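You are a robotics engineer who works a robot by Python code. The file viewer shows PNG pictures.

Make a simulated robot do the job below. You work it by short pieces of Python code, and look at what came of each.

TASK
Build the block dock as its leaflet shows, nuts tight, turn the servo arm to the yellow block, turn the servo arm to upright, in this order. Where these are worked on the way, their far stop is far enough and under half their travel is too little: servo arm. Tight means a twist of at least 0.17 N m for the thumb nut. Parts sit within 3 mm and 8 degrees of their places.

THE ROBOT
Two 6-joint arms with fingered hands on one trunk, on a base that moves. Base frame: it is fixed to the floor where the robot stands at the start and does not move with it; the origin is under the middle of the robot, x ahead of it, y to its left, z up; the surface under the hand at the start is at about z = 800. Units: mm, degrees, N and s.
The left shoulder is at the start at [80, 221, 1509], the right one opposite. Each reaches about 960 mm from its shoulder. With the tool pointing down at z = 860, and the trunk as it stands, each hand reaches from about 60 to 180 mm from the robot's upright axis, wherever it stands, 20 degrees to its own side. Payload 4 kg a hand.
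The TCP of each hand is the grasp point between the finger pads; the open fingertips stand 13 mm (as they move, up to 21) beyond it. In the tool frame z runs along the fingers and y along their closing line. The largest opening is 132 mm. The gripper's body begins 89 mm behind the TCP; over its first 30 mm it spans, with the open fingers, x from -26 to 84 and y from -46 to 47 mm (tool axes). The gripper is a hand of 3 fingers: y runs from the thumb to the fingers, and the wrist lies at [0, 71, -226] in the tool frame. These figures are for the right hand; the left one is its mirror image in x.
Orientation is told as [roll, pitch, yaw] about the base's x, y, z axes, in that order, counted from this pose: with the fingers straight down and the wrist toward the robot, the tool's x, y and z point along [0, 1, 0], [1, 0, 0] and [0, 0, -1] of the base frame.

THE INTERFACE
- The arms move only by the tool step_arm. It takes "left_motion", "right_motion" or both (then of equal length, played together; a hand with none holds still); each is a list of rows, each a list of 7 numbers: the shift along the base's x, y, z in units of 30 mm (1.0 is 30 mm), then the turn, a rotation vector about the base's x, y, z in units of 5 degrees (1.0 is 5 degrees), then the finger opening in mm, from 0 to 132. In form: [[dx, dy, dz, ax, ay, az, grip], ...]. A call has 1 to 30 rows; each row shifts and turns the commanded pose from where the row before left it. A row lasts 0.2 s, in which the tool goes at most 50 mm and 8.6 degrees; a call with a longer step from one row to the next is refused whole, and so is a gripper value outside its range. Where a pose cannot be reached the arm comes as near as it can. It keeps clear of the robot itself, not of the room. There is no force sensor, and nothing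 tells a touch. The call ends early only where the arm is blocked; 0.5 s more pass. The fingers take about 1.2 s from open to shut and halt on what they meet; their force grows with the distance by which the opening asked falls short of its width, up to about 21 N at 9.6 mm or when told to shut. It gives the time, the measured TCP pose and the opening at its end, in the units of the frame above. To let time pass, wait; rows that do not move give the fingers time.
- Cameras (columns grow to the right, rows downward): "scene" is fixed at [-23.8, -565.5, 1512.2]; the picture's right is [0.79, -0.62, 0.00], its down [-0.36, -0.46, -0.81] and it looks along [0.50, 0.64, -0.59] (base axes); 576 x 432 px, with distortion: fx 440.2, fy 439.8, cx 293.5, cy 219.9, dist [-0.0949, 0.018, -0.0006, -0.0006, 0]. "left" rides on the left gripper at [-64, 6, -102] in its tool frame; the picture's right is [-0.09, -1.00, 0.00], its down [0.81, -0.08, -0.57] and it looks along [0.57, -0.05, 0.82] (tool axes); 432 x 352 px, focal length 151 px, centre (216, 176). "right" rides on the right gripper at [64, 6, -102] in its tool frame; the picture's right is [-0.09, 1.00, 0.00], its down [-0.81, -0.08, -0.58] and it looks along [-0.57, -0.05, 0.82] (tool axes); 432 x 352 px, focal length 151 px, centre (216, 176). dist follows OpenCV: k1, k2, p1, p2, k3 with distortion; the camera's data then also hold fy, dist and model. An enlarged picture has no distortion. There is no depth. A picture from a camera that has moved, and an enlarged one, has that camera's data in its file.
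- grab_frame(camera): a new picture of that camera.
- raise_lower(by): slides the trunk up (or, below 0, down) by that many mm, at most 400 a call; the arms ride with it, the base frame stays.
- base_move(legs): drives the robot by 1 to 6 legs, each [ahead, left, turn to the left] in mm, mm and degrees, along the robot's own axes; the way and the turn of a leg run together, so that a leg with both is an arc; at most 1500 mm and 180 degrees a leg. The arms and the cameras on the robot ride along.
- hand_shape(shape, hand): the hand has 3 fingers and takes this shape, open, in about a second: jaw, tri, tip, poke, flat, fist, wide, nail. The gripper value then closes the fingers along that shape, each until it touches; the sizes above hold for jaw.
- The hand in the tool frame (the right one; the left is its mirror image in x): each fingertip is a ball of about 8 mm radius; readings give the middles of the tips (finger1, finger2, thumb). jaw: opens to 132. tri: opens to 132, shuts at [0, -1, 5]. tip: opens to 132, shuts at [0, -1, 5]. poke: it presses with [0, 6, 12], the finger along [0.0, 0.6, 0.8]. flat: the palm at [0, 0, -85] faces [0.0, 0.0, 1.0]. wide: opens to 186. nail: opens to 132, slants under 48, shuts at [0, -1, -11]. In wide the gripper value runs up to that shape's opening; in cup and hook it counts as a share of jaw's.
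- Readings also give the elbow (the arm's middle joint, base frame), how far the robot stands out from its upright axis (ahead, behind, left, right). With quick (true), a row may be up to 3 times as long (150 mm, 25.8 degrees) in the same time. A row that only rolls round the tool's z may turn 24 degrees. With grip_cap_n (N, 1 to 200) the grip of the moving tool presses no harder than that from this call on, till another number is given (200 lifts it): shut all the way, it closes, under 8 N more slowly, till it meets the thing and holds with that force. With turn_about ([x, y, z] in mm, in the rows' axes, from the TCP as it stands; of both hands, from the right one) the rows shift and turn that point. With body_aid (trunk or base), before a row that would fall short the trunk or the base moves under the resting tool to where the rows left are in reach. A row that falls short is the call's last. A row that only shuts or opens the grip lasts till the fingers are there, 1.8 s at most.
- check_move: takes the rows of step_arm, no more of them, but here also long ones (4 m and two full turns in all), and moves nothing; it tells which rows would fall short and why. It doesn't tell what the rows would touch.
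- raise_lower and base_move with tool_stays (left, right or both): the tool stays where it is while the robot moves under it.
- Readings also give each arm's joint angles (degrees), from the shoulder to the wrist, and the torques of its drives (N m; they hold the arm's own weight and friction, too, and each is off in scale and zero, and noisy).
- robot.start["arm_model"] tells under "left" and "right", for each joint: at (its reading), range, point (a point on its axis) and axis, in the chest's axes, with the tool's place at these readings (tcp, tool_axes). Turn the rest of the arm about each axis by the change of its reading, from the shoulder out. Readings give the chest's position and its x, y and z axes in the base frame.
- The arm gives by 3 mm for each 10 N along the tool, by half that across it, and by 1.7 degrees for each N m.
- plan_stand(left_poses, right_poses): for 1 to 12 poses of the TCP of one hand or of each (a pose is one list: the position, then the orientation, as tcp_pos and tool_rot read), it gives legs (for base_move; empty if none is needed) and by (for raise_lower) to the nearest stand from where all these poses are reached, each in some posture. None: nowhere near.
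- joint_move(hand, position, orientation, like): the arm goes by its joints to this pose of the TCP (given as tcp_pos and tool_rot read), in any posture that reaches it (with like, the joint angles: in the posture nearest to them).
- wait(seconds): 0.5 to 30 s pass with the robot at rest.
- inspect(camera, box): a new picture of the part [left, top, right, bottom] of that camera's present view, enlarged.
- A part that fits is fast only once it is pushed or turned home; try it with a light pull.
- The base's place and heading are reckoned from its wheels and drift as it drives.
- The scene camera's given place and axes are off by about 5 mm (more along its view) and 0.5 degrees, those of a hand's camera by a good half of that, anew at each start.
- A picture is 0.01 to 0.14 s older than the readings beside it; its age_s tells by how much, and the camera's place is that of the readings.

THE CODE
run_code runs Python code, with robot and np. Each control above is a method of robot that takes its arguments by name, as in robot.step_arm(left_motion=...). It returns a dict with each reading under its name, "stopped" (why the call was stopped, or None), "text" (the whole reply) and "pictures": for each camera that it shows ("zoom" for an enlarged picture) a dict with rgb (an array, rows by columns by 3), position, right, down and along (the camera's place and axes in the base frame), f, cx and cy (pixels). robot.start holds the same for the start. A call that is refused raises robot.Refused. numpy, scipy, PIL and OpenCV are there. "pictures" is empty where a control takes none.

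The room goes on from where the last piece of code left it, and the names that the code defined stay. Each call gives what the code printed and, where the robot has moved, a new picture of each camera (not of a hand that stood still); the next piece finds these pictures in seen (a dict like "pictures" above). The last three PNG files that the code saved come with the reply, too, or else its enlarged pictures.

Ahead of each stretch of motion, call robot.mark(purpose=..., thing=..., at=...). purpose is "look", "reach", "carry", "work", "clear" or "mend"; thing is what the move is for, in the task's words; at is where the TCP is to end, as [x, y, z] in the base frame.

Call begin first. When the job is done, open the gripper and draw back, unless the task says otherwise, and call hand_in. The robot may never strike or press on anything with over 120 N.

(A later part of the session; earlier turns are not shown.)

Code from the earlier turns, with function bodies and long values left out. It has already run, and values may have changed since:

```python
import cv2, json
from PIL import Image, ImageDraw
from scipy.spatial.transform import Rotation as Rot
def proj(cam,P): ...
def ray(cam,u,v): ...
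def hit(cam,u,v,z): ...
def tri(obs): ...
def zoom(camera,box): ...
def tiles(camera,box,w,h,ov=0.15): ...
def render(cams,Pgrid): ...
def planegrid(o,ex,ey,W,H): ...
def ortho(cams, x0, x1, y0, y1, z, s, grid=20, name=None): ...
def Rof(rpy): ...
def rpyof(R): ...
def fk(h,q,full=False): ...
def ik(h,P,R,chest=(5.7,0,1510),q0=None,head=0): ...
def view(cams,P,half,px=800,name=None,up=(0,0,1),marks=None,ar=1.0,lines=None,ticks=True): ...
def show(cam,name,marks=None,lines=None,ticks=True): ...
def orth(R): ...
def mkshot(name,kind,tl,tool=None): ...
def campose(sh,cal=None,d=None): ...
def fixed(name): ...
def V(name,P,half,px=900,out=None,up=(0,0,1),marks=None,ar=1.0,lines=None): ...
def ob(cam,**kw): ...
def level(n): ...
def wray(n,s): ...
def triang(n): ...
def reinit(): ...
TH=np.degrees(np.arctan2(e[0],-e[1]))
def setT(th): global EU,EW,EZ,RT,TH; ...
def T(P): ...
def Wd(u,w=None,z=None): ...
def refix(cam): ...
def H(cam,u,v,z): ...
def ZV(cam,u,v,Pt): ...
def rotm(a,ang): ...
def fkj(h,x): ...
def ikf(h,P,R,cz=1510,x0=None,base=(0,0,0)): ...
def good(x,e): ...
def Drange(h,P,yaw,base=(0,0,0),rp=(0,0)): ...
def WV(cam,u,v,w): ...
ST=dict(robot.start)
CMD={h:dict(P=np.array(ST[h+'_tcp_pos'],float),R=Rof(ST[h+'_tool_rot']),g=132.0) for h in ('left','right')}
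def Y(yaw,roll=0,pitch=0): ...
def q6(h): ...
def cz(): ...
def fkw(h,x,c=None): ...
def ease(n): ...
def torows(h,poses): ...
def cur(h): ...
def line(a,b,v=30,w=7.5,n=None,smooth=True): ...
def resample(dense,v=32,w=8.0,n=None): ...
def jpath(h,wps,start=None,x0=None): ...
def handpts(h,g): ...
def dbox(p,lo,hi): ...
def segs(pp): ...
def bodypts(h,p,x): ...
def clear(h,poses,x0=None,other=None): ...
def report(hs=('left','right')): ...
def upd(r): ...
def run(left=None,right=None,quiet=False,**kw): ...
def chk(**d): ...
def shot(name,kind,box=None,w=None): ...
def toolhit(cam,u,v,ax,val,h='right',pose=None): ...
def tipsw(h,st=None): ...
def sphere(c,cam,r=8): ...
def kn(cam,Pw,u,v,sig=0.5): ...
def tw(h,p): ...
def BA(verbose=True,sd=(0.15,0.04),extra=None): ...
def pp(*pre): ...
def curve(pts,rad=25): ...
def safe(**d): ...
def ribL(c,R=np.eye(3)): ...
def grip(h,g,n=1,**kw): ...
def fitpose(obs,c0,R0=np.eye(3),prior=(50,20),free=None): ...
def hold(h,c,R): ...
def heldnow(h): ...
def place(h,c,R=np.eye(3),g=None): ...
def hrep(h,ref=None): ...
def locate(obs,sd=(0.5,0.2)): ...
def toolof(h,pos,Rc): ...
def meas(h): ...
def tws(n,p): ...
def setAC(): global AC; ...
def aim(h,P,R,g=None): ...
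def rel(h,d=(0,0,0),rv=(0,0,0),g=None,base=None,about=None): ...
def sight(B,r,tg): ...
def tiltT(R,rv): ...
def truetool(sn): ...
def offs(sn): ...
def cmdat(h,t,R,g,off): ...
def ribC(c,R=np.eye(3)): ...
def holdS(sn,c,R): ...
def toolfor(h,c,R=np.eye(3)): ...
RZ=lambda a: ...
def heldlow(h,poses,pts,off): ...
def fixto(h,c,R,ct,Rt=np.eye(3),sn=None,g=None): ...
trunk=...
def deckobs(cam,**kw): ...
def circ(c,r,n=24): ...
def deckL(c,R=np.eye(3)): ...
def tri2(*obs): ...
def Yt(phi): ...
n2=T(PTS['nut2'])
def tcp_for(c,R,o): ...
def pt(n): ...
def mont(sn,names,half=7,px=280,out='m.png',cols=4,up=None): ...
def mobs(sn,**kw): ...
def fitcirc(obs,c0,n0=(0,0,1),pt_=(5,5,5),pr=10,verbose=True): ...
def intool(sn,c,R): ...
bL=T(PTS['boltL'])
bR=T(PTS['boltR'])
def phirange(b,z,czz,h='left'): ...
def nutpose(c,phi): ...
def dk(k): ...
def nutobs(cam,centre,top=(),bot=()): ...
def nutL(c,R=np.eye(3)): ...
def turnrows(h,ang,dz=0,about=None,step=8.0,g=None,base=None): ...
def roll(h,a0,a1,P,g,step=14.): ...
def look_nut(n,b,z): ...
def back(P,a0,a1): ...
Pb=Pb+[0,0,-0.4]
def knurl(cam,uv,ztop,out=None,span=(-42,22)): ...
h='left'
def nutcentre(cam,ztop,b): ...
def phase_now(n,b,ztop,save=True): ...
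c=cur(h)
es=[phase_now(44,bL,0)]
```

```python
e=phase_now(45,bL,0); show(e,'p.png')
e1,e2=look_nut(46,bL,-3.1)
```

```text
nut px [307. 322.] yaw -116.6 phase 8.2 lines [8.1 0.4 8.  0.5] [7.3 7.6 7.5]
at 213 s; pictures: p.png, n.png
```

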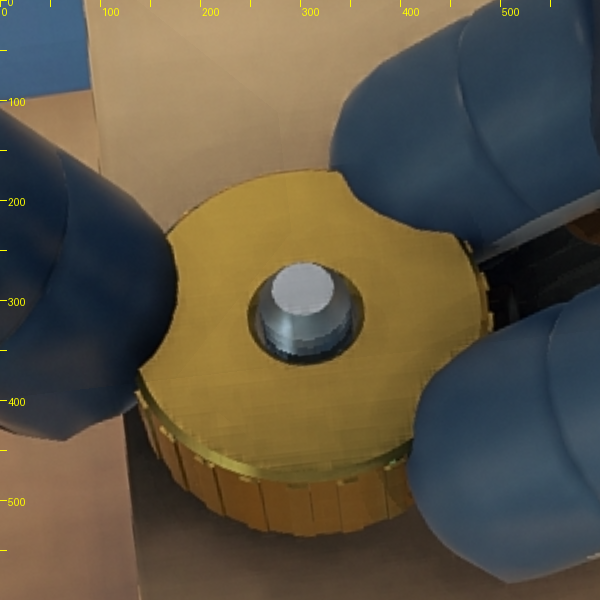

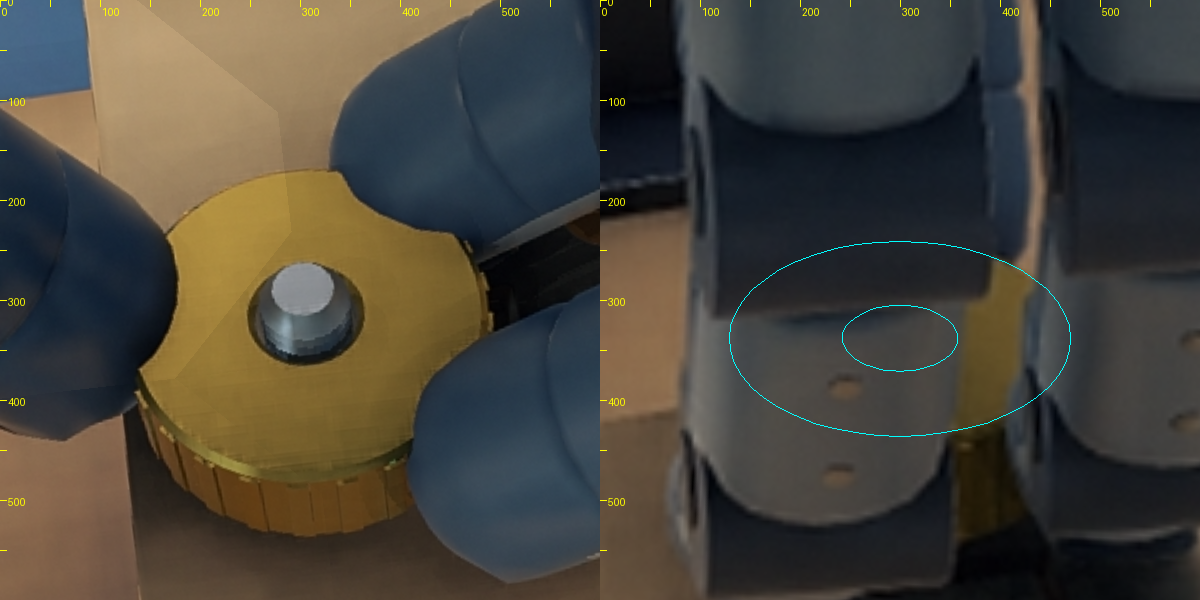

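```python
robot.mark(purpose='work',thing='left thumb nut',at=Pb.round(1).tolist())
r=run(left=roll('left',-97.5,-111.5,Pb,0,step=7),grip_cap_n=21)
print(ST['left_fingertips'] if 'left_fingertips' in ST else [k for k in ST])
e=phase_now(47,bL,0); show(e,'p.png')
```

```text
left T [-358.62  407.43  871.72] err [-1.53  0.43  1.04] [-0.13  0.31 -0.18] rot [-0.1, 0.1, -130.7] gap 15.6 cz 1582.1 t 214.5
[[-12.2, 15.0, 4.4], [12.0, 10.3, 3.7], [-0.1, -16.9, 2.9]]
nut px [308. 328.] yaw -130.7 phase 12.5 lines [ 4.4 12.4  4.7 12.2  5.1] [8.  7.3 7.5 7.9]
at 215 s; pictures: scene, left, p.png
```

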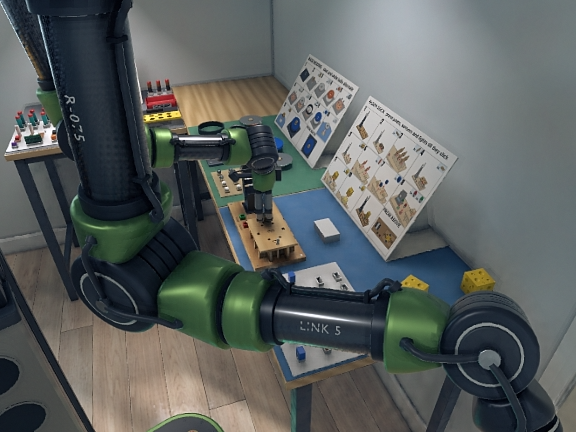

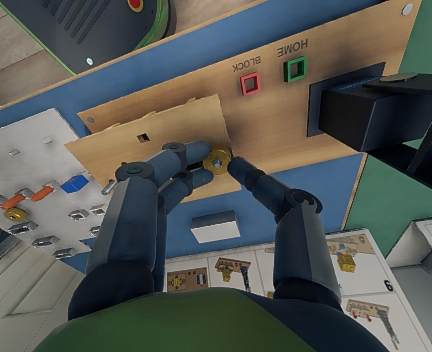

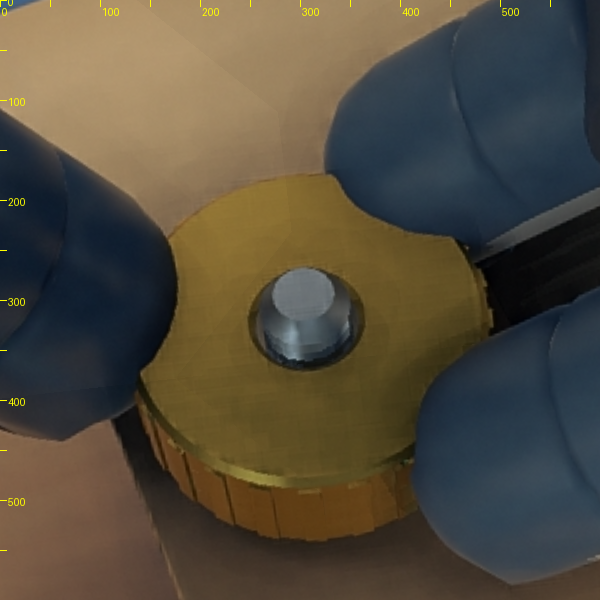

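```python
r=run(left=roll('left',-111.5,-125.5,Pb,0,step=7),grip_cap_n=21)
print(ST['left_fingertips'],ST['left_joint torques'])
e=phase_now(48,bL,0); show(e,'p.png')
```

```text
left T [-356.7   409.01  871.7 ] err [0.4  2.01 1.02] [-0.02 -0.11 -0.46] rot [0.2, 0.0, -144.9] gap 15.0 cz 1582.8 t 215.7
[[-12.9, 16.0, 5.1], [12.3, 8.0, 4.5], [-0.1, -16.9, 2.9]] [1.96, 5.95, 0.5, 6.98, -1.32, -1.3, -0.92]
nut px [306. 328.] yaw -144.9 phase 4.6 lines [ 4.3 12.4  4.9 12.8  4.4] [8.1 7.5 7.9 6.6]
at 216 s; pictures: scene, left, p.png
```

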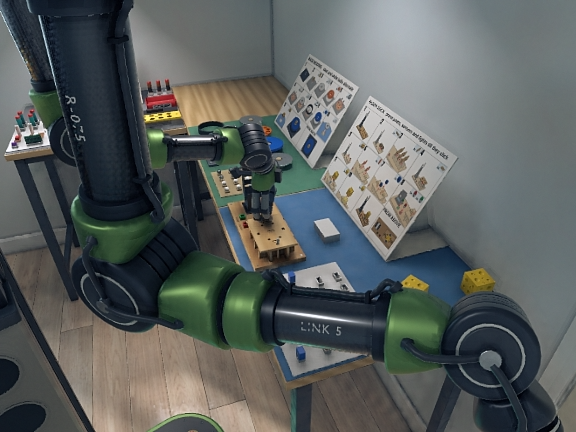

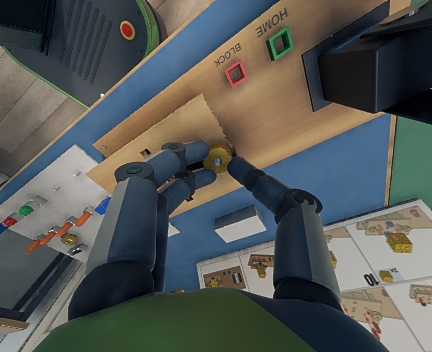

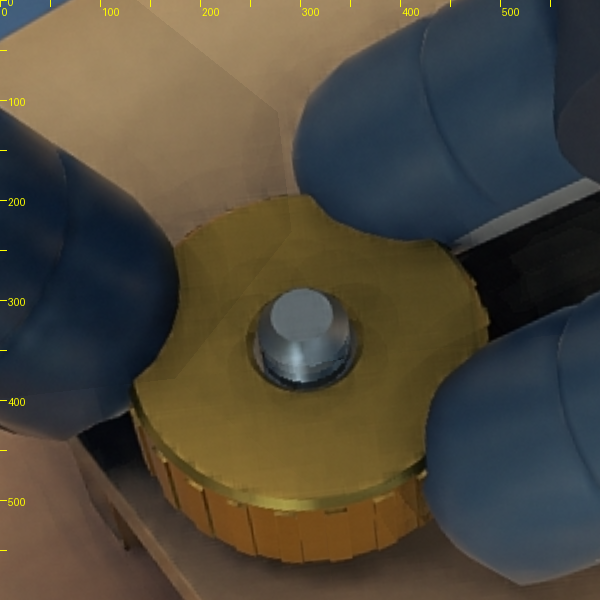

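```python
ims=[]
for n,uv in ((45,(306,313)),(47,(307,319)),(48,(304,341))):
    P,Rt=truetool('L%d'%n); e=V('L%d'%n,P+Rt@[0,0,4],20,600,None,up=Rt[:,0])
    zt=P[2]-3.8
    c=H(e,*uv,zt); cp=T(fixed(e['shot'])[0]['position']); a0=np.degrees(np.arctan2(cp[1]-c[1],cp[0]-c[0])); print(n,c.round(1),a0)
    ang=np.radians(np.arange(-175,-65,0.1)); zs=np.arange(1.0,-9.5,-0.05)
    G=np.stack([c[0]+12.15*np.cos(ang)[None]+0*zs[:,None],c[1]+12.15*np.sin(ang)[None]+0*zs[:,None],zt+zs[:,None]+0*ang[None]],-1)@RT.T
    im=render(fixed(e['shot']),G); ims.append(np.clip(im.astype(float)*1.8,0,255).astype(np.uint8))
Image.fromarray(np.vstack(ims)).save('k.png')
```

```text
45 [-358.4  406.3  866.3] -91.7432107249654
47 [-358.8  405.8  867.9] -105.61672664822754
48 [-358.4  406.2  867.9] -120.19769170531218
at 216 s; pictures: k.png
```

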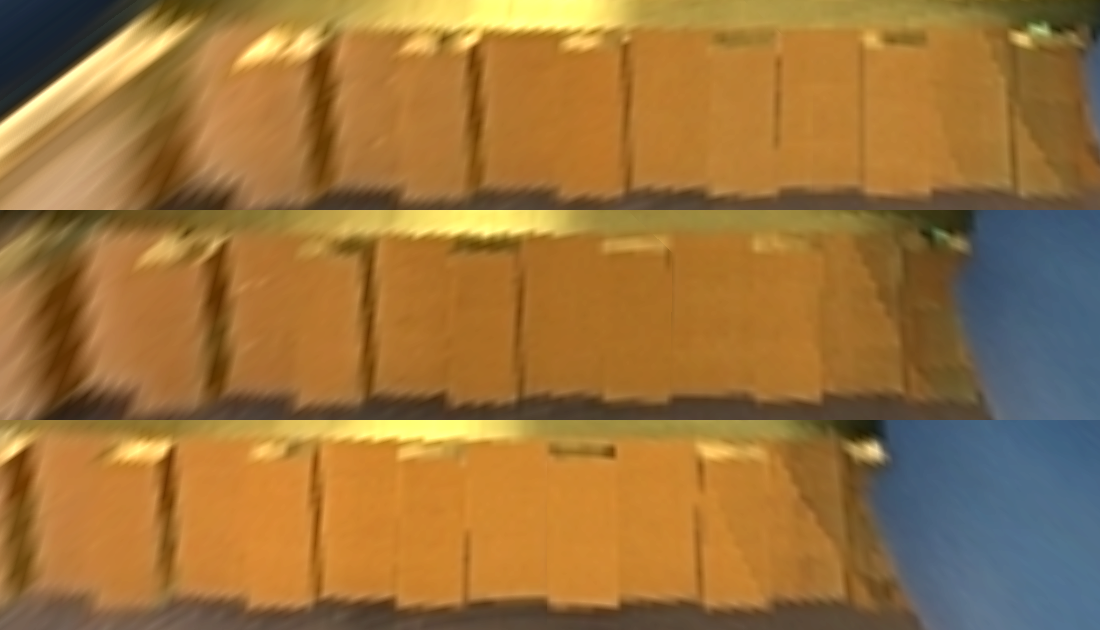

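```python
for phi in (-85,-90,-95,-100,-105,-110): print(phi,Drange('left',Wd(n2),TH+phi))
a=cur('left')
offL=np.array([-1,-1.5,1.5])
p0=(a[0],a[1],40.)
p1=(a[0]+[0,0,34],Yt(-122),40.)
p2=cmdat('left',[n2[0],n2[1],958],Yt(-95),34,offL)
path=resample(curve([p0,p1,p2],[20]),v=34)
clear('left',path); print(safe(left=[p0]+path)); print(np.array([T(p[0]) for p in path]).round(0))
```

```text
-85 (600, 710)
-90 (580, 710)
-95 (570, 720)
-100 (550, 720)
-105 (530, 730)
-110 (500, 740)
left 14 rows {'servo': 51, 'leaf': 219, 'low': 868, 'arm': 150} end q [ -54.   24.   60.  -35. -104.  -63.]  []
True
[[-357.  407.  882.]
 [-350.  408.  903.]
 [-320.  411.  910.]
 [-289.  414.  915.]
 [-258.  417.  919.]
 [-227.  420.  924.]
 [-196.  423.  929.]
 [-165.  426.  933.]
 [-134.  429.  938.]
 [-103.  432.  942.]
 [ -73.  435.  947.]
 [ -42.  438.  951.]
 [ -19.  440.  955.]
 [  -8.  441.  956.]]
at 216 s; pictures: scene
```

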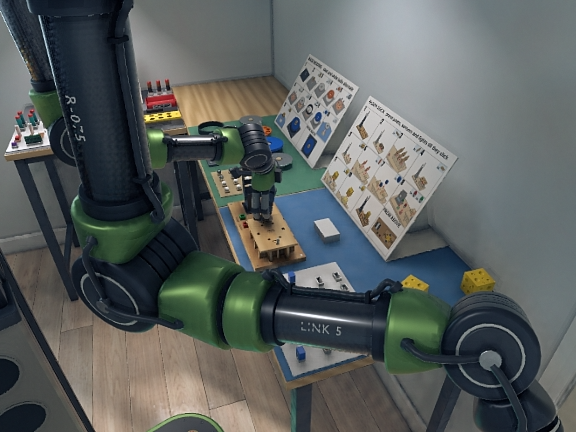

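```python
robot.mark(purpose='clear',thing='left thumb nut',at=(a[0]+[0,0,34]).round(0).tolist())
run(left=[p0],quiet=True)
p2=cmdat('left',[n2[0],n2[1],930],Yt(-95),34,offL)
path=resample(curve([p0,p1,p2],[20]),v=34)
robot.mark(purpose='reach',thing='second thumb nut',at=Wd([n2[0],n2[1],818.3]).round(0).tolist())
run(left=path,quiet=True)
trunk(-72)
shot('L49','left'); offs('L49')
mont('L49',['pin1','pin2','pin3','pin4','nut2'],half=14,px=300,cols=3)
```

```text
left T [ -8.45 439.31 856.34] err [-0.65 -1.55 -0.16] [-0.28 -0.24 -0.43] rot [-0.2, -0.3, -114.5] gap 33.8 cz 1512.0 t 221.9
right T [470.9  448.1  948.69] err [ 0.02 -4.01  2.88] [-0.25 -0.99 -0.76] rot [-18.4, 3.3, 61.9] gap 17.8 cz 1512.0 t 221.9
L49 true TCP [ -8.45 439.31 856.34] off [-0.65 -1.55 -0.16] rot off [-0.28 -0.24 -0.43]
at 222 s; pictures: scene, right, left, m.png
```

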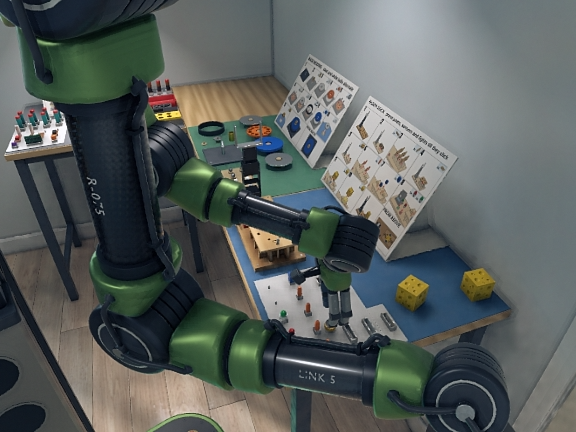

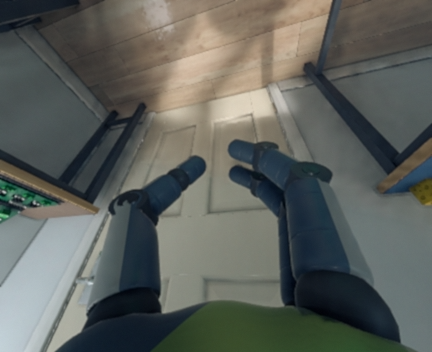

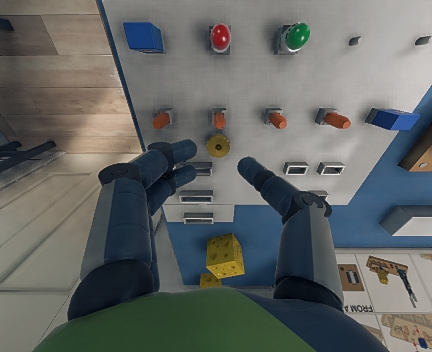

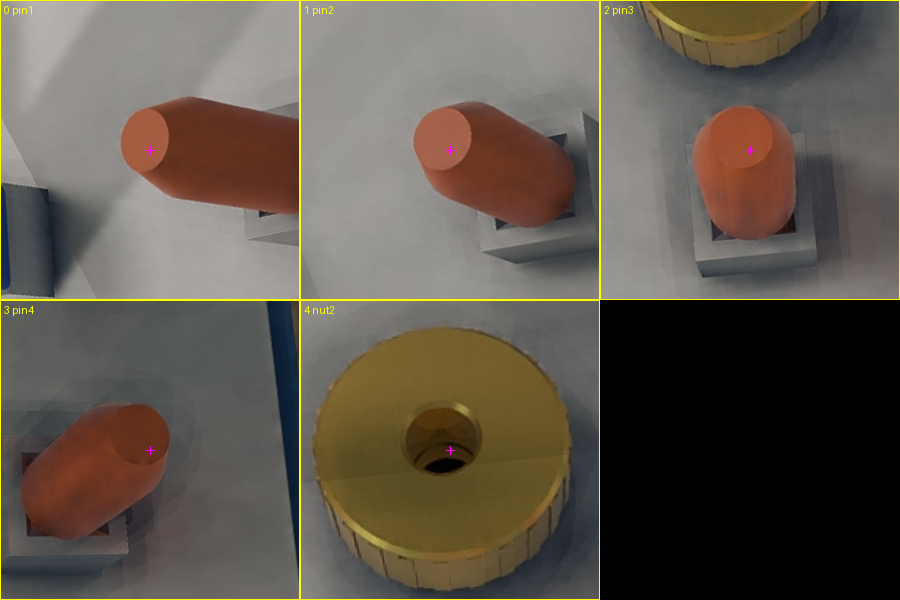

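```python
locate(mobs('L49',c0=(144,139),c1=(442,138),c2=(742,136),c3=(140,434),c4=(441,437)),sd=(1.2,0.2)); o49=offs('L49')
mont('L49',[np.array([-165,410,826.]),np.array([43,359,826.]),np.array([-61,359,822.]),np.array([-9,359,822.])],half=26,px=560,cols=2)
```

```text
located L49 [-0.51 -0.96 -0.91  0.07 -0.11  0.07] res [0.02, 0.06, 0.08, 0.09, 0.06]
L49 true TCP [ -7.72 437.88 856.47] off [ 0.08 -2.98 -0.03] rot off [-0.35 -0.29 -0.56]
at 222 s; pictures: m.png
```

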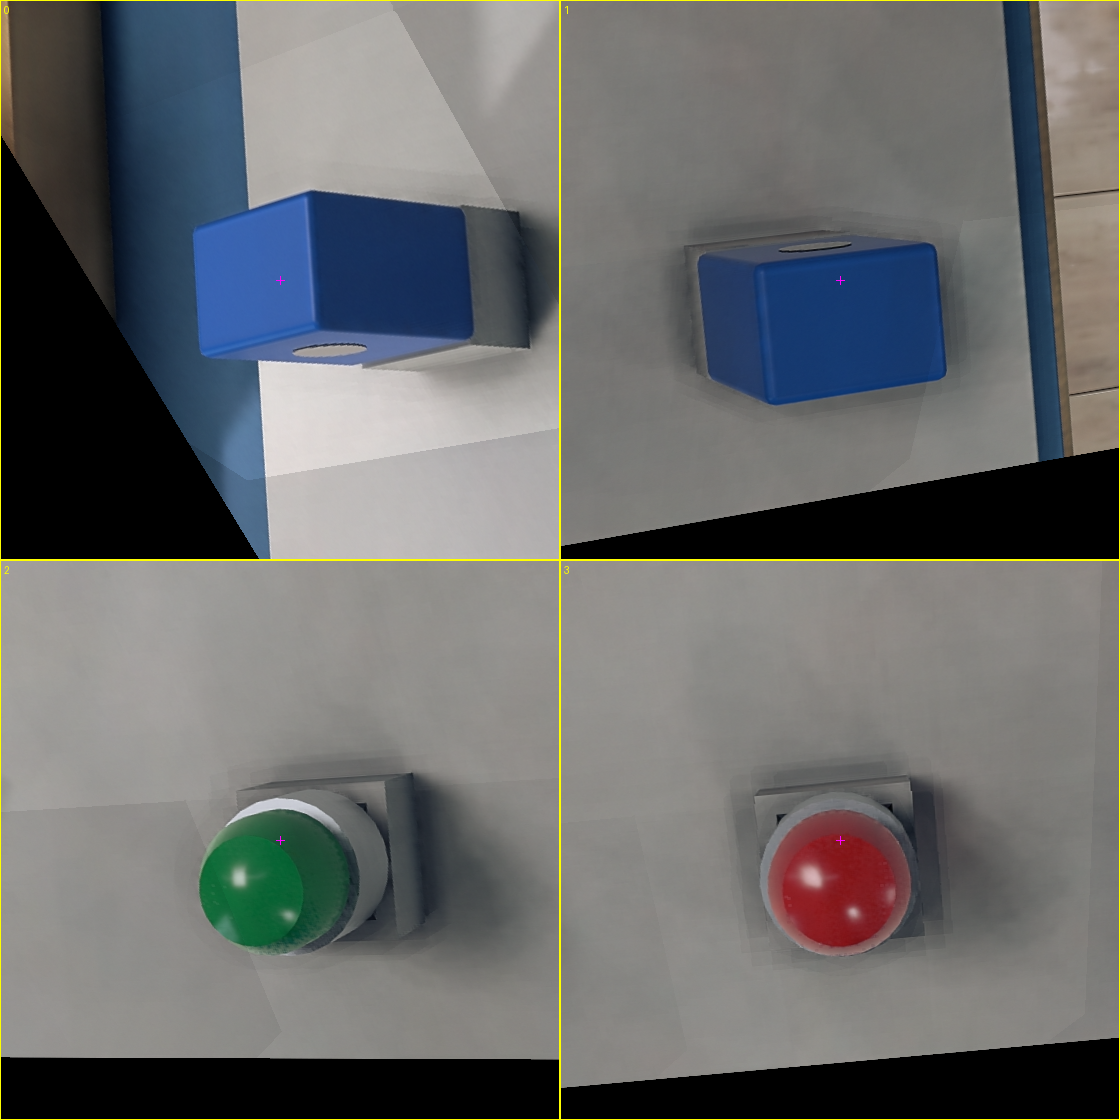

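```python
R=Yt(-95); tgt=np.array([n2[0],n2[1],818.3])-2*T(R[:,1])*[1,1,0]
a=cur('left'); b=cmdat('left',tgt,R,34,o49)
path=line(a,b,n=5)
run(left=path,quiet=True)
shot('L50','left',[100,60,350,230]); mont('L50',['pin2','pin3','pin4','nut2'],half=14,px=300,cols=4)
P,Rt=truetool('L50'); print(T(P))
```

```text
[-11.7836455  442.4421037  818.70529875]
at 223 s; pictures: scene, left, m.png
```

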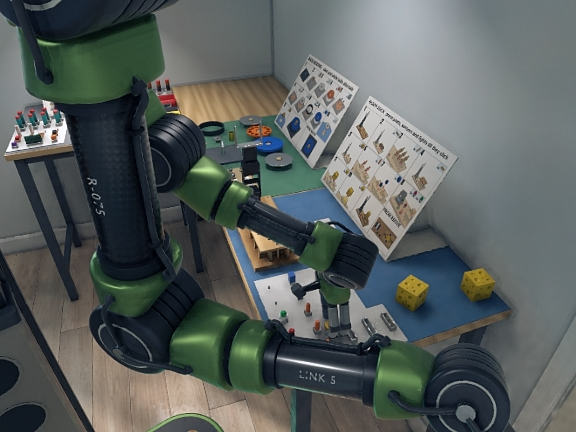

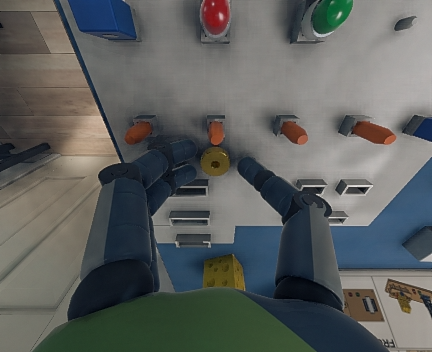

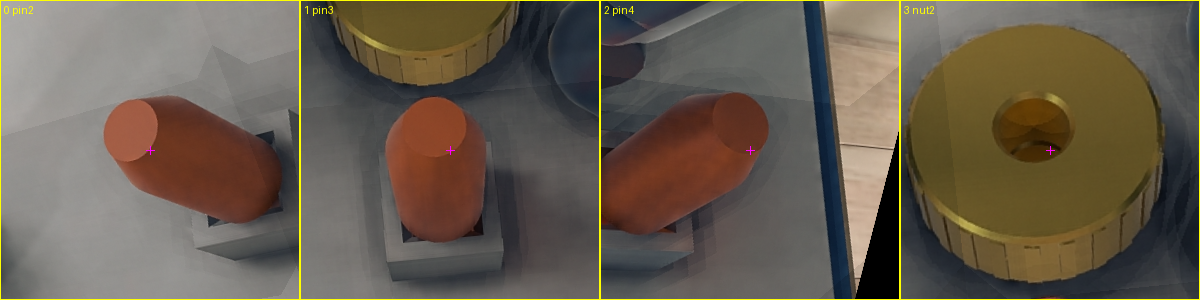

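```python
locate(mobs('L50',c0=(131,130),c1=(435,126),c2=(740,123),c3=(1034,125)),sd=(1.5,0.2)); o50=offs('L50'); intool('L50',n2,np.eye(3))
```

```text
located L50 [-1.09 -2.11 -0.47  0.12 -0.11  0.02] res [0.08, 0.06, 0.09, 0.09]
L50 true TCP [-10.48 440.22 817.75] off [ 0.39 -2.29 -0.57] rot off [-0.35 -0.19 -0.55]
in tool [-0.68  1.74  3.13] axis [-0.3  0.2]
at 223 s; pictures: none, as the robot has not moved
```

```python
a=cur('left')
r=run(left=[(a[0],a[1],0.),(a[0],a[1],0.)],grip_cap_n=12,quiet=True); print(ST['left_finger_gap'],ST['left_fingertips'])
robot.mark(purpose='carry',thing='second thumb nut',at=Wd(bR+[0,0,2]).round(0).tolist())
if 13<ST['left_finger_gap']<22:
    trunk(74)
    a=cur('left')
    Rh=Yt(-30); offL=np.array([-0.8,-1.8,0.5])
    tg=bR+[0,0,22.5]-T(Rh@np.array([-0.6,1.3,0]))
    b=cmdat('left',tg,Rh,0,offL)
    mid=((a[0]+b[0])/2+[0,0,14],Yt(-62),0.)
    path=resample(curve([a,mid,b],[80]),v=30,w=7)
    clear('left',path); ok=safe(left=path); print(ok, np.array([T(p[0]) for p in path]).round(0))
```

```text
15.8 [[-13.0, 18.5, 5.0], [12.2, 15.6, 4.9], [-0.9, -14.2, 3.1]]
left T [-10.05 442.34 891.65] err [ 0.81 -0.18 -0.68] [-0.19 -0.17 -0.46] rot [-0.2, -0.3, -114.5] gap 15.7 cz 1583.4 t 226.4
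right T [ 471.99  448.12 1021.58] err [ 1.11 -3.99  1.76] [-0.26 -0.97 -0.81] rot [-18.4, 3.3, 61.9] gap 17.8 cz 1583.4 t 226.4
left 12 rows {'servo': 164, 'leaf': 215, 'low': 879, 'arm': 158} end q [ -21.   16.   61.  -19. -112.  -29.]  []
True [[ -19.  441.  893.]
 [ -36.  439.  895.]
 [ -60.  435.  898.]
 [ -83.  432.  900.]
 [-106.  428.  901.]
 [-130.  425.  902.]
 [-153.  421.  901.]
 [-177.  417.  900.]
 [-201.  414.  898.]
 [-225.  410.  896.]
 [-243.  407.  894.]
 [-251.  406.  893.]]
at 226 s; pictures: scene, right, left
```

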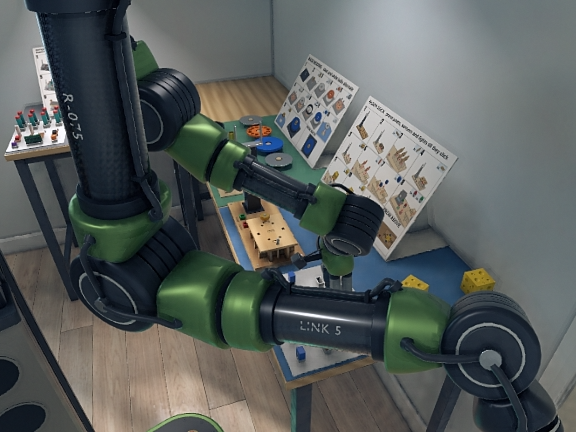

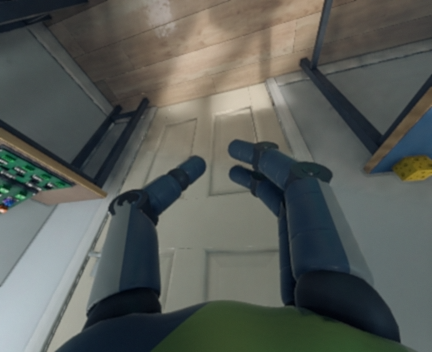

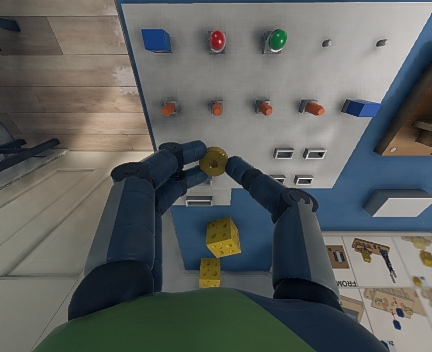

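```python
shot('L51','left')   # tray from above, for later
run(left=path,quiet=True)
shot('L52','left'); shot('S38','scene',[235,190,320,280])
P,Rt=truetool('L52'); print(T(P))
e1=V('L52',P+Rt@[0,0,8],26,700,None,up=Rt[:,0]); e2=V('S38',Wd(bR+[0,0,8]),26,700,None)
im=Image.new('RGB',(1400,700)); im.paste(show(e1,None),(0,0)); im.paste(show(e2,None),(700,0)); im.save('n.png')
mont('L52',['boltL','sockR','rv_pm','rv_pp','rv_mm','rv_mp',dk('h1'),dk('h2'),dk('h3'),dk('h4'),dk('sm'),dk('sp')],half=9,px=260,cols=6)
```

```text
[-251.24354876  406.46723955  892.55275304]
at 229 s; pictures: scene, left, n.png, m.png
```

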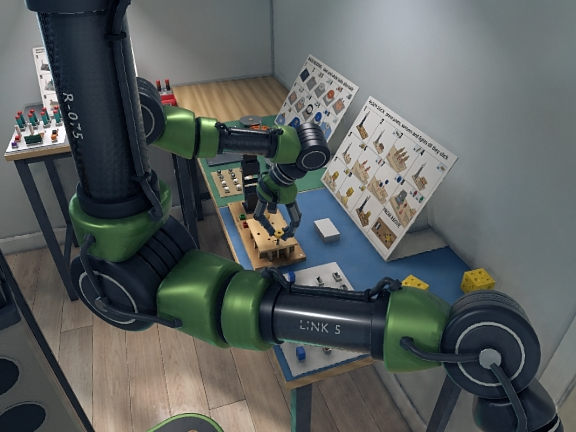

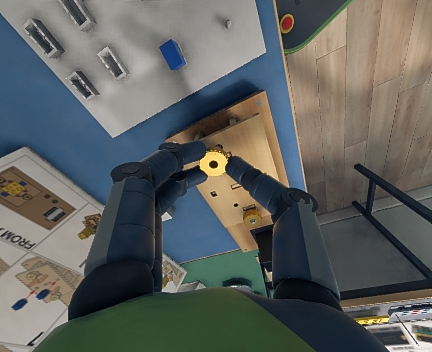

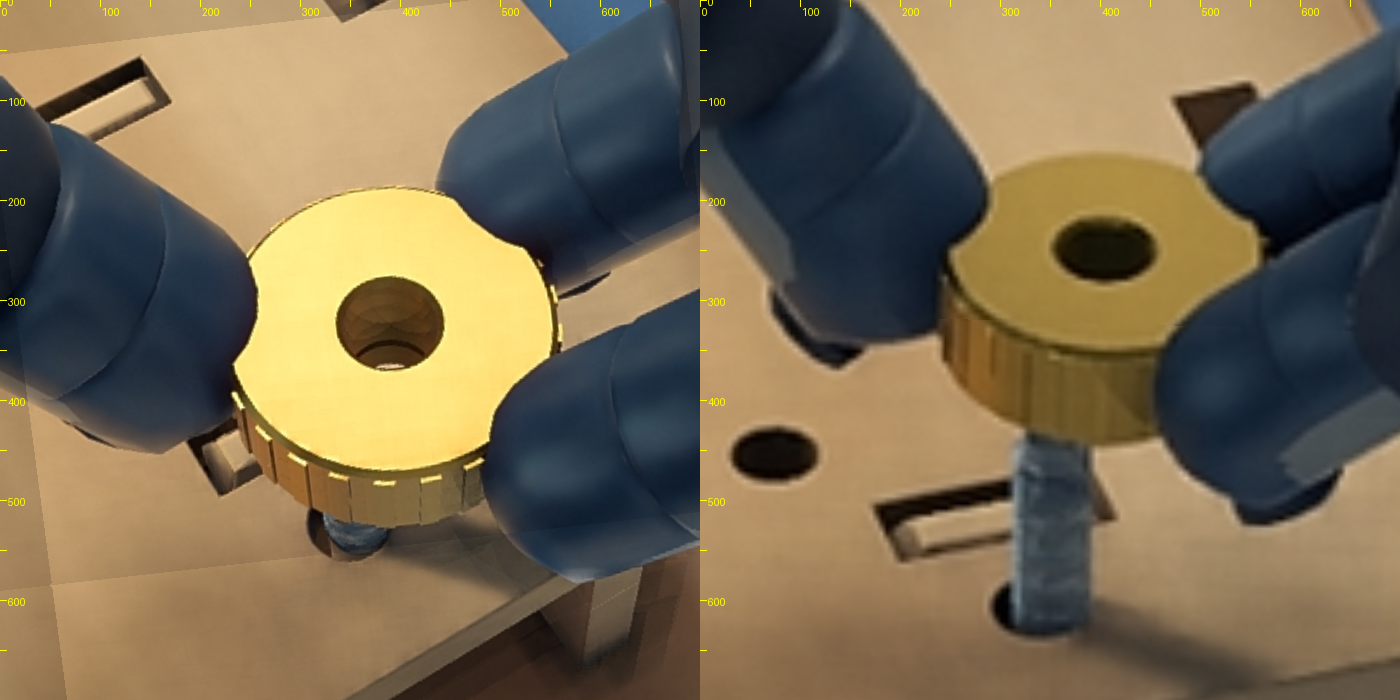

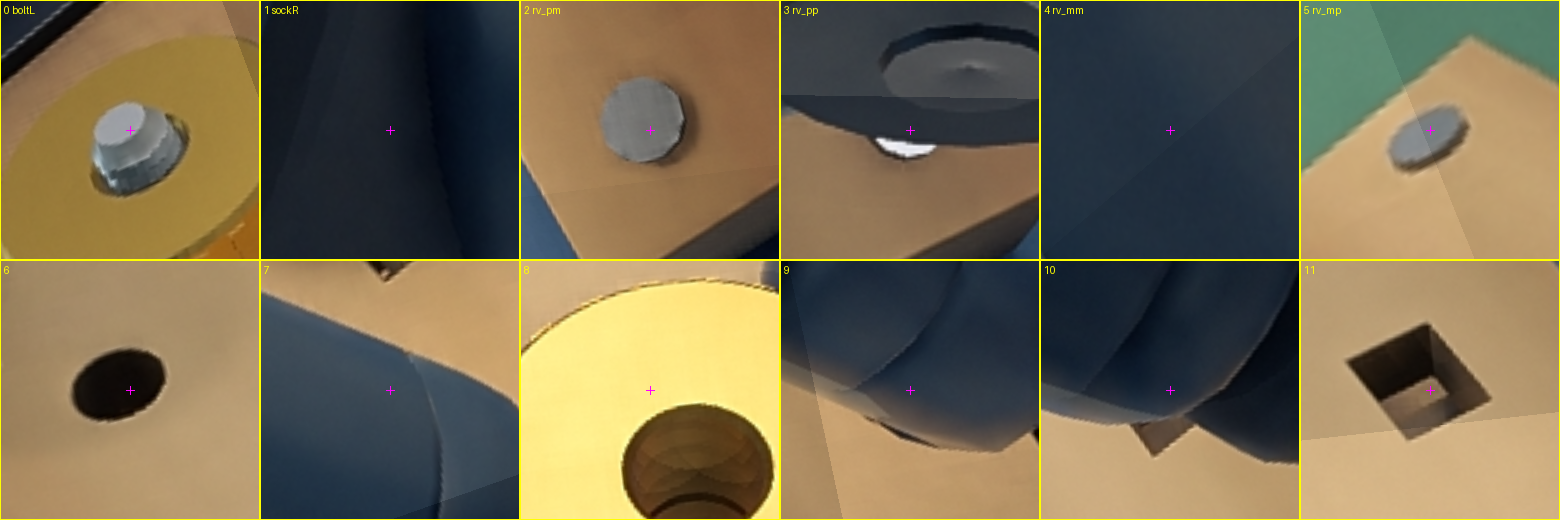

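```python
locate(mobs('L52',c0=(120,124),c2=(642,119),c5=(1428,137),c6=(119,385),c11=(1419,381)),sd=(1.2,0.2)); o52=offs('L52')
obs=nutobs(e1,(390,323),top=[(390,188),(300,212),(385,470),(300,445),(553,330)],bot=[(385,527),(310,510)])+nutobs(e2,(1104-700,248),top=[(1104-700,155),(1100-700,348),(950-700,255)],bot=[(1100-700,443)])
cN,RN=fitcirc(obs,bR+[0,0,19]); intool('L52',cN,RN)
print('bolt',bR,'nut bottom',cN-13*RN[:,2])
e1=V('L52',P+Rt@[0,0,8],26,700,None,up=Rt[:,0])
L=nutL(cN)+[circ(bR+[0,0,-15.9],3),circ(bR+[0,0,-3],3)] if True else None
im=Image.new('RGB',(1400,700)); im.paste(show(e1,None,lines=L),(0,0)); im.paste(show(e2,None,lines=L),(700,0)); im.save('n.png')
```

```text
located L52 [-0.89 -1.41 -0.44 -0.19  0.09  0.07] res [0.2, 0.1, 0.09, 0.13, 0.05]
L52 true TCP [-249.98  406.64  892.32] off [ 1.02  0.41 -0.25] rot off [-0.18  0.09 -0.67]
centre [-247.56  408.89  889.59] tilt [-1.6  3.4] sd [0.12 0.06 0.19 0.94 0.66] rms 1.23
in tool [-0.93  3.17  2.72] axis [-2.2  2.9]
bolt [-250.62227735  405.25608838  870.5716666 ] nut bottom [-248.34104059  408.51972057  876.61700178]
at 229 s; pictures: n.png
```

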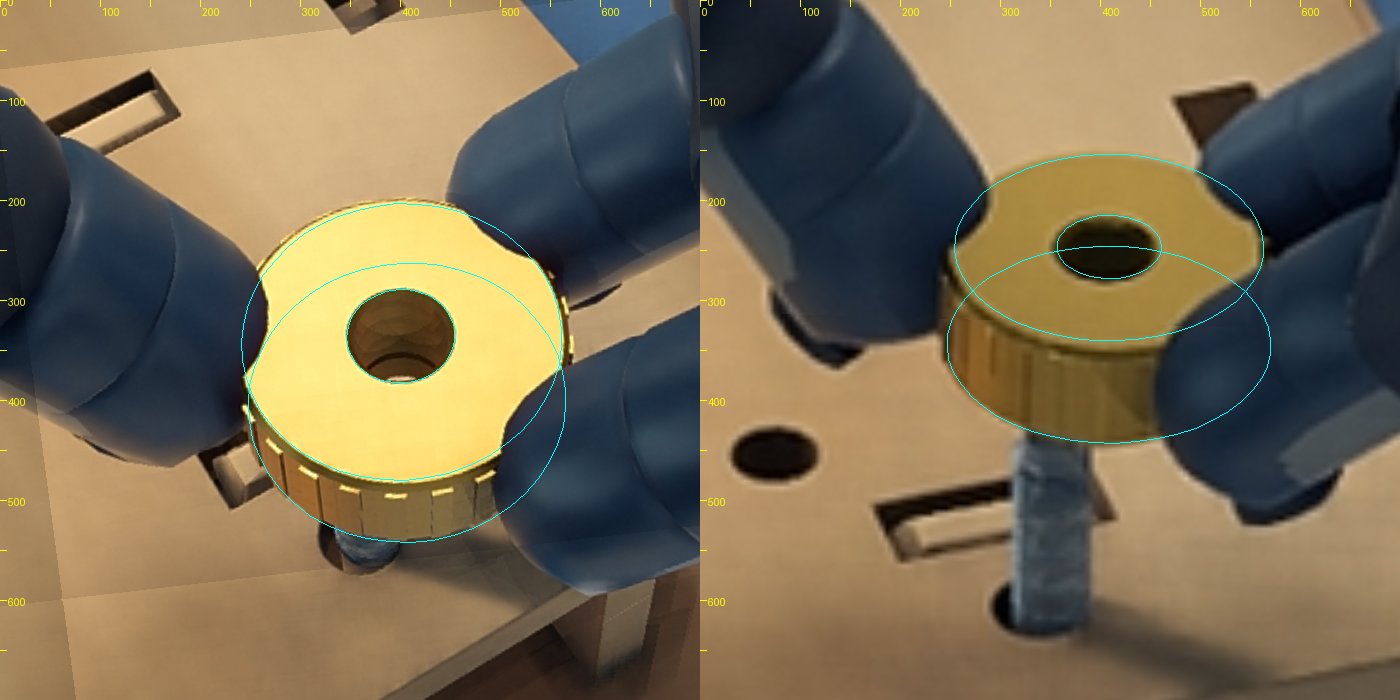

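```python
a=cur('left'); P,Rt=truetool('L52')
dR=Rot.from_rotvec(Wd(np.radians([1.3,-2.8,0]))).as_matrix()
nb=Wd(cN-13*RN[:,2])                       # nut bottom, world
tb=Wd(bR+[0,0,1.6])
Pn=tb+dR@(P-nb)                            # new true TCP
b=(a[0]+(Pn-P),dR@a[1],0.)
run(left=line(a,b,n=2),quiet=True)
shot('L53','left'); shot('S39','scene',[235,190,320,280])
P,Rt=truetool('L53'); print(T(P))
e1=V('L53',P+Rt@[0,0,8],26,700,None,up=Rt[:,0]); e2=V('S39',Wd(bR+[0,0,8]),26,700,None)
im=Image.new('RGB',(1400,700)); im.paste(show(e1,None),(0,0)); im.paste(show(e2,None),(700,0)); im.save('n.png')
mont('L53',['boltL','rv_pm','rv_mp',dk('h1'),dk('sp')],half=9,px=260,cols=6)
```

```text
[-255.46787972  401.61231561  887.38282576]
at 230 s; pictures: scene, left, n.png, m.png
```

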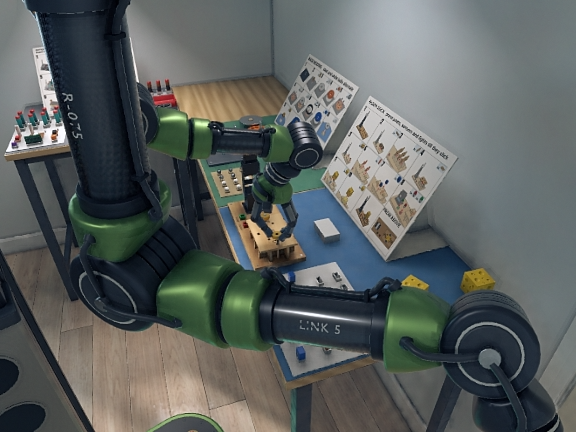

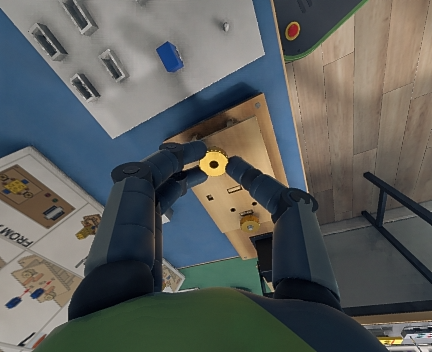

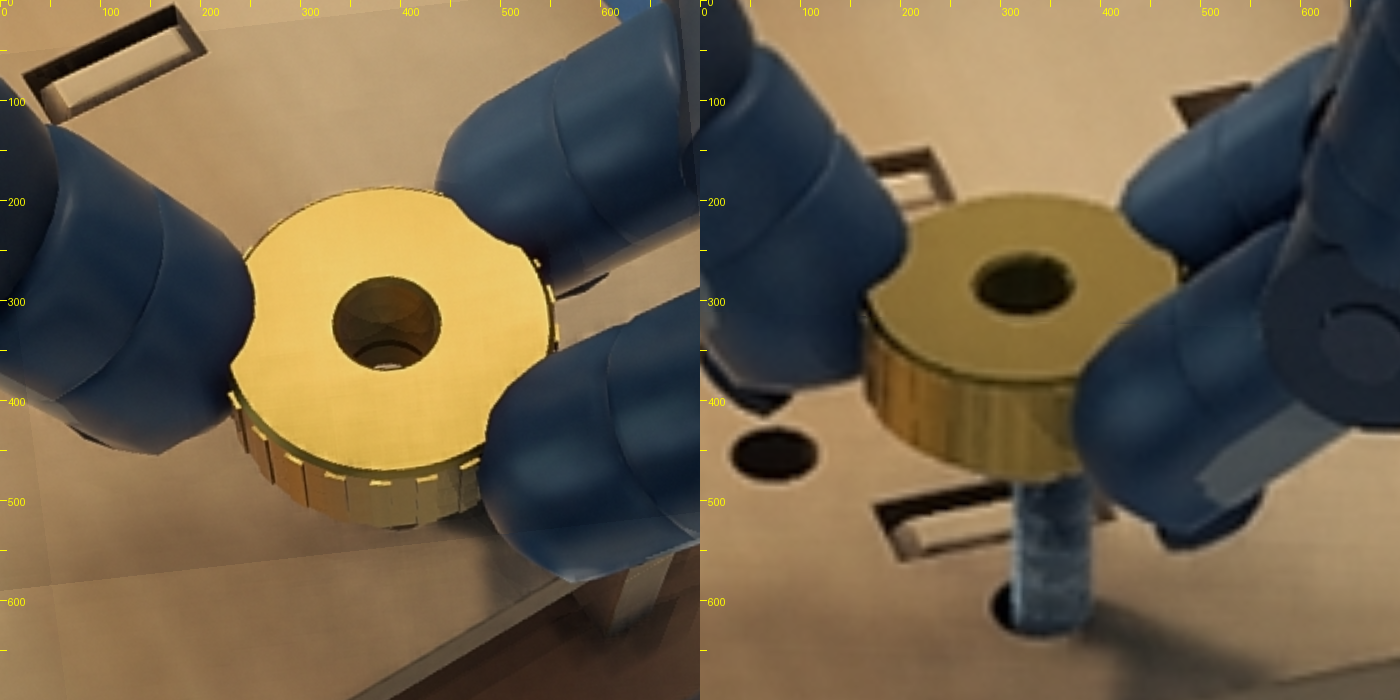

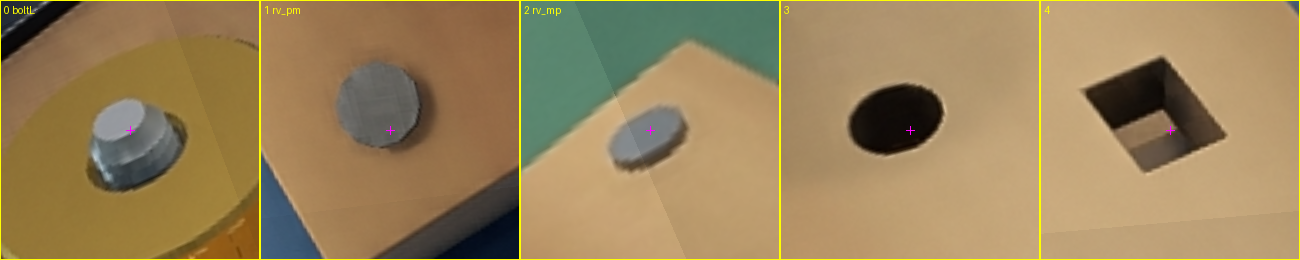

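```python
locate(mobs('L53',c0=(118,121),c1=(378,104),c2=(648,138),c3=(897,119),c4=(1155,114)),sd=(1.2,0.2)); o53=offs('L53')
obs=nutobs(e1,(387,323),top=[(387,188),(297,212),(382,470),(297,445),(550,330)],bot=[(382,527),(307,510)])+nutobs(e2,(1024-700,284),top=[(1024-700,193),(1020-700,380),(868-700,290)],bot=[(1020-700,481)])
cN,RN=fitcirc(obs,bR+[0,0,15]); intool('L53',cN,RN)
print('bolt',bR,'nut bottom',cN-13*RN[:,2])
L=nutL(cN,RN)+[Wd(circ(bR+[0,0,-15.9],3)),Wd(circ(bR+[0,0,-8],3))]
im=Image.new('RGB',(1400,700)); im.paste(show(refix(e1),None,lines=L),(0,0)); im.paste(show(e2,None,lines=L),(700,0)); im.save('n.png')
```

```text
located L53 [-1.05 -2.19 -1.43 -0.23  0.07  0.06] res [0.19, 0.08, 0.09, 0.05, 0.04]
L53 true TCP [-253.1   401.48  887.67] off [ 0.94 -1.13 -0.31] rot off [ 0.01  0.16 -0.65]
centre [-250.69  403.63  885.06] tilt [-0.5  1. ] sd [0.1  0.06 0.16 0.94 0.62] rms 1.03
in tool [-0.9   2.96  2.77] axis [-2.3  3.4]
bolt [-250.62227735  405.25608838  870.5716666 ] nut bottom [-250.91710774  403.51862587  872.06120941]
at 230 s; pictures: n.png
```

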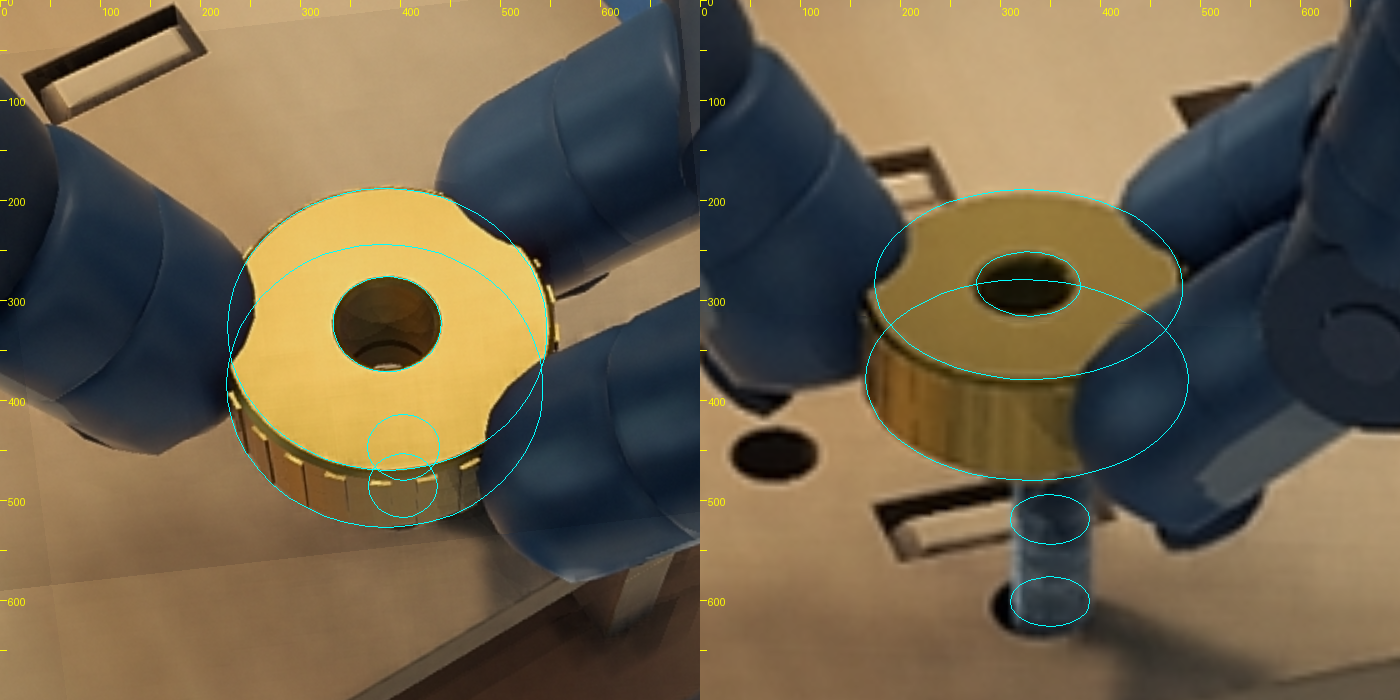

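```python
a=cur('left')
b=(a[0]+Wd([0.3,1.8,-0.3]),a[1],0.); c=(b[0]+[0,0,-2],a[1],0.); d=(b[0]+[0,0,-5],a[1],0.)
run(left=[b,b,c,d],quiet=True)
shot('L54','left'); shot('S40','scene',[235,190,320,280])
P,Rt=truetool('L54'); print(T(P))
e1=V('L54',P+Rt@[0,0,8],26,700,None,up=Rt[:,0]); e2=V('S40',Wd(bR+[0,0,8]),26,700,None)
L=nutL(bR+[0,0,885.06-5.3-bR[2]])
im=Image.new('RGB',(1400,700)); im.paste(show(e1,None),(0,0)); im.paste(show(e2,None,lines=L),(700,0)); im.save('n.png')
```

```text
[-254.84689829  403.85806497  883.26994532]
at 232 s; pictures: scene, left, n.png
```

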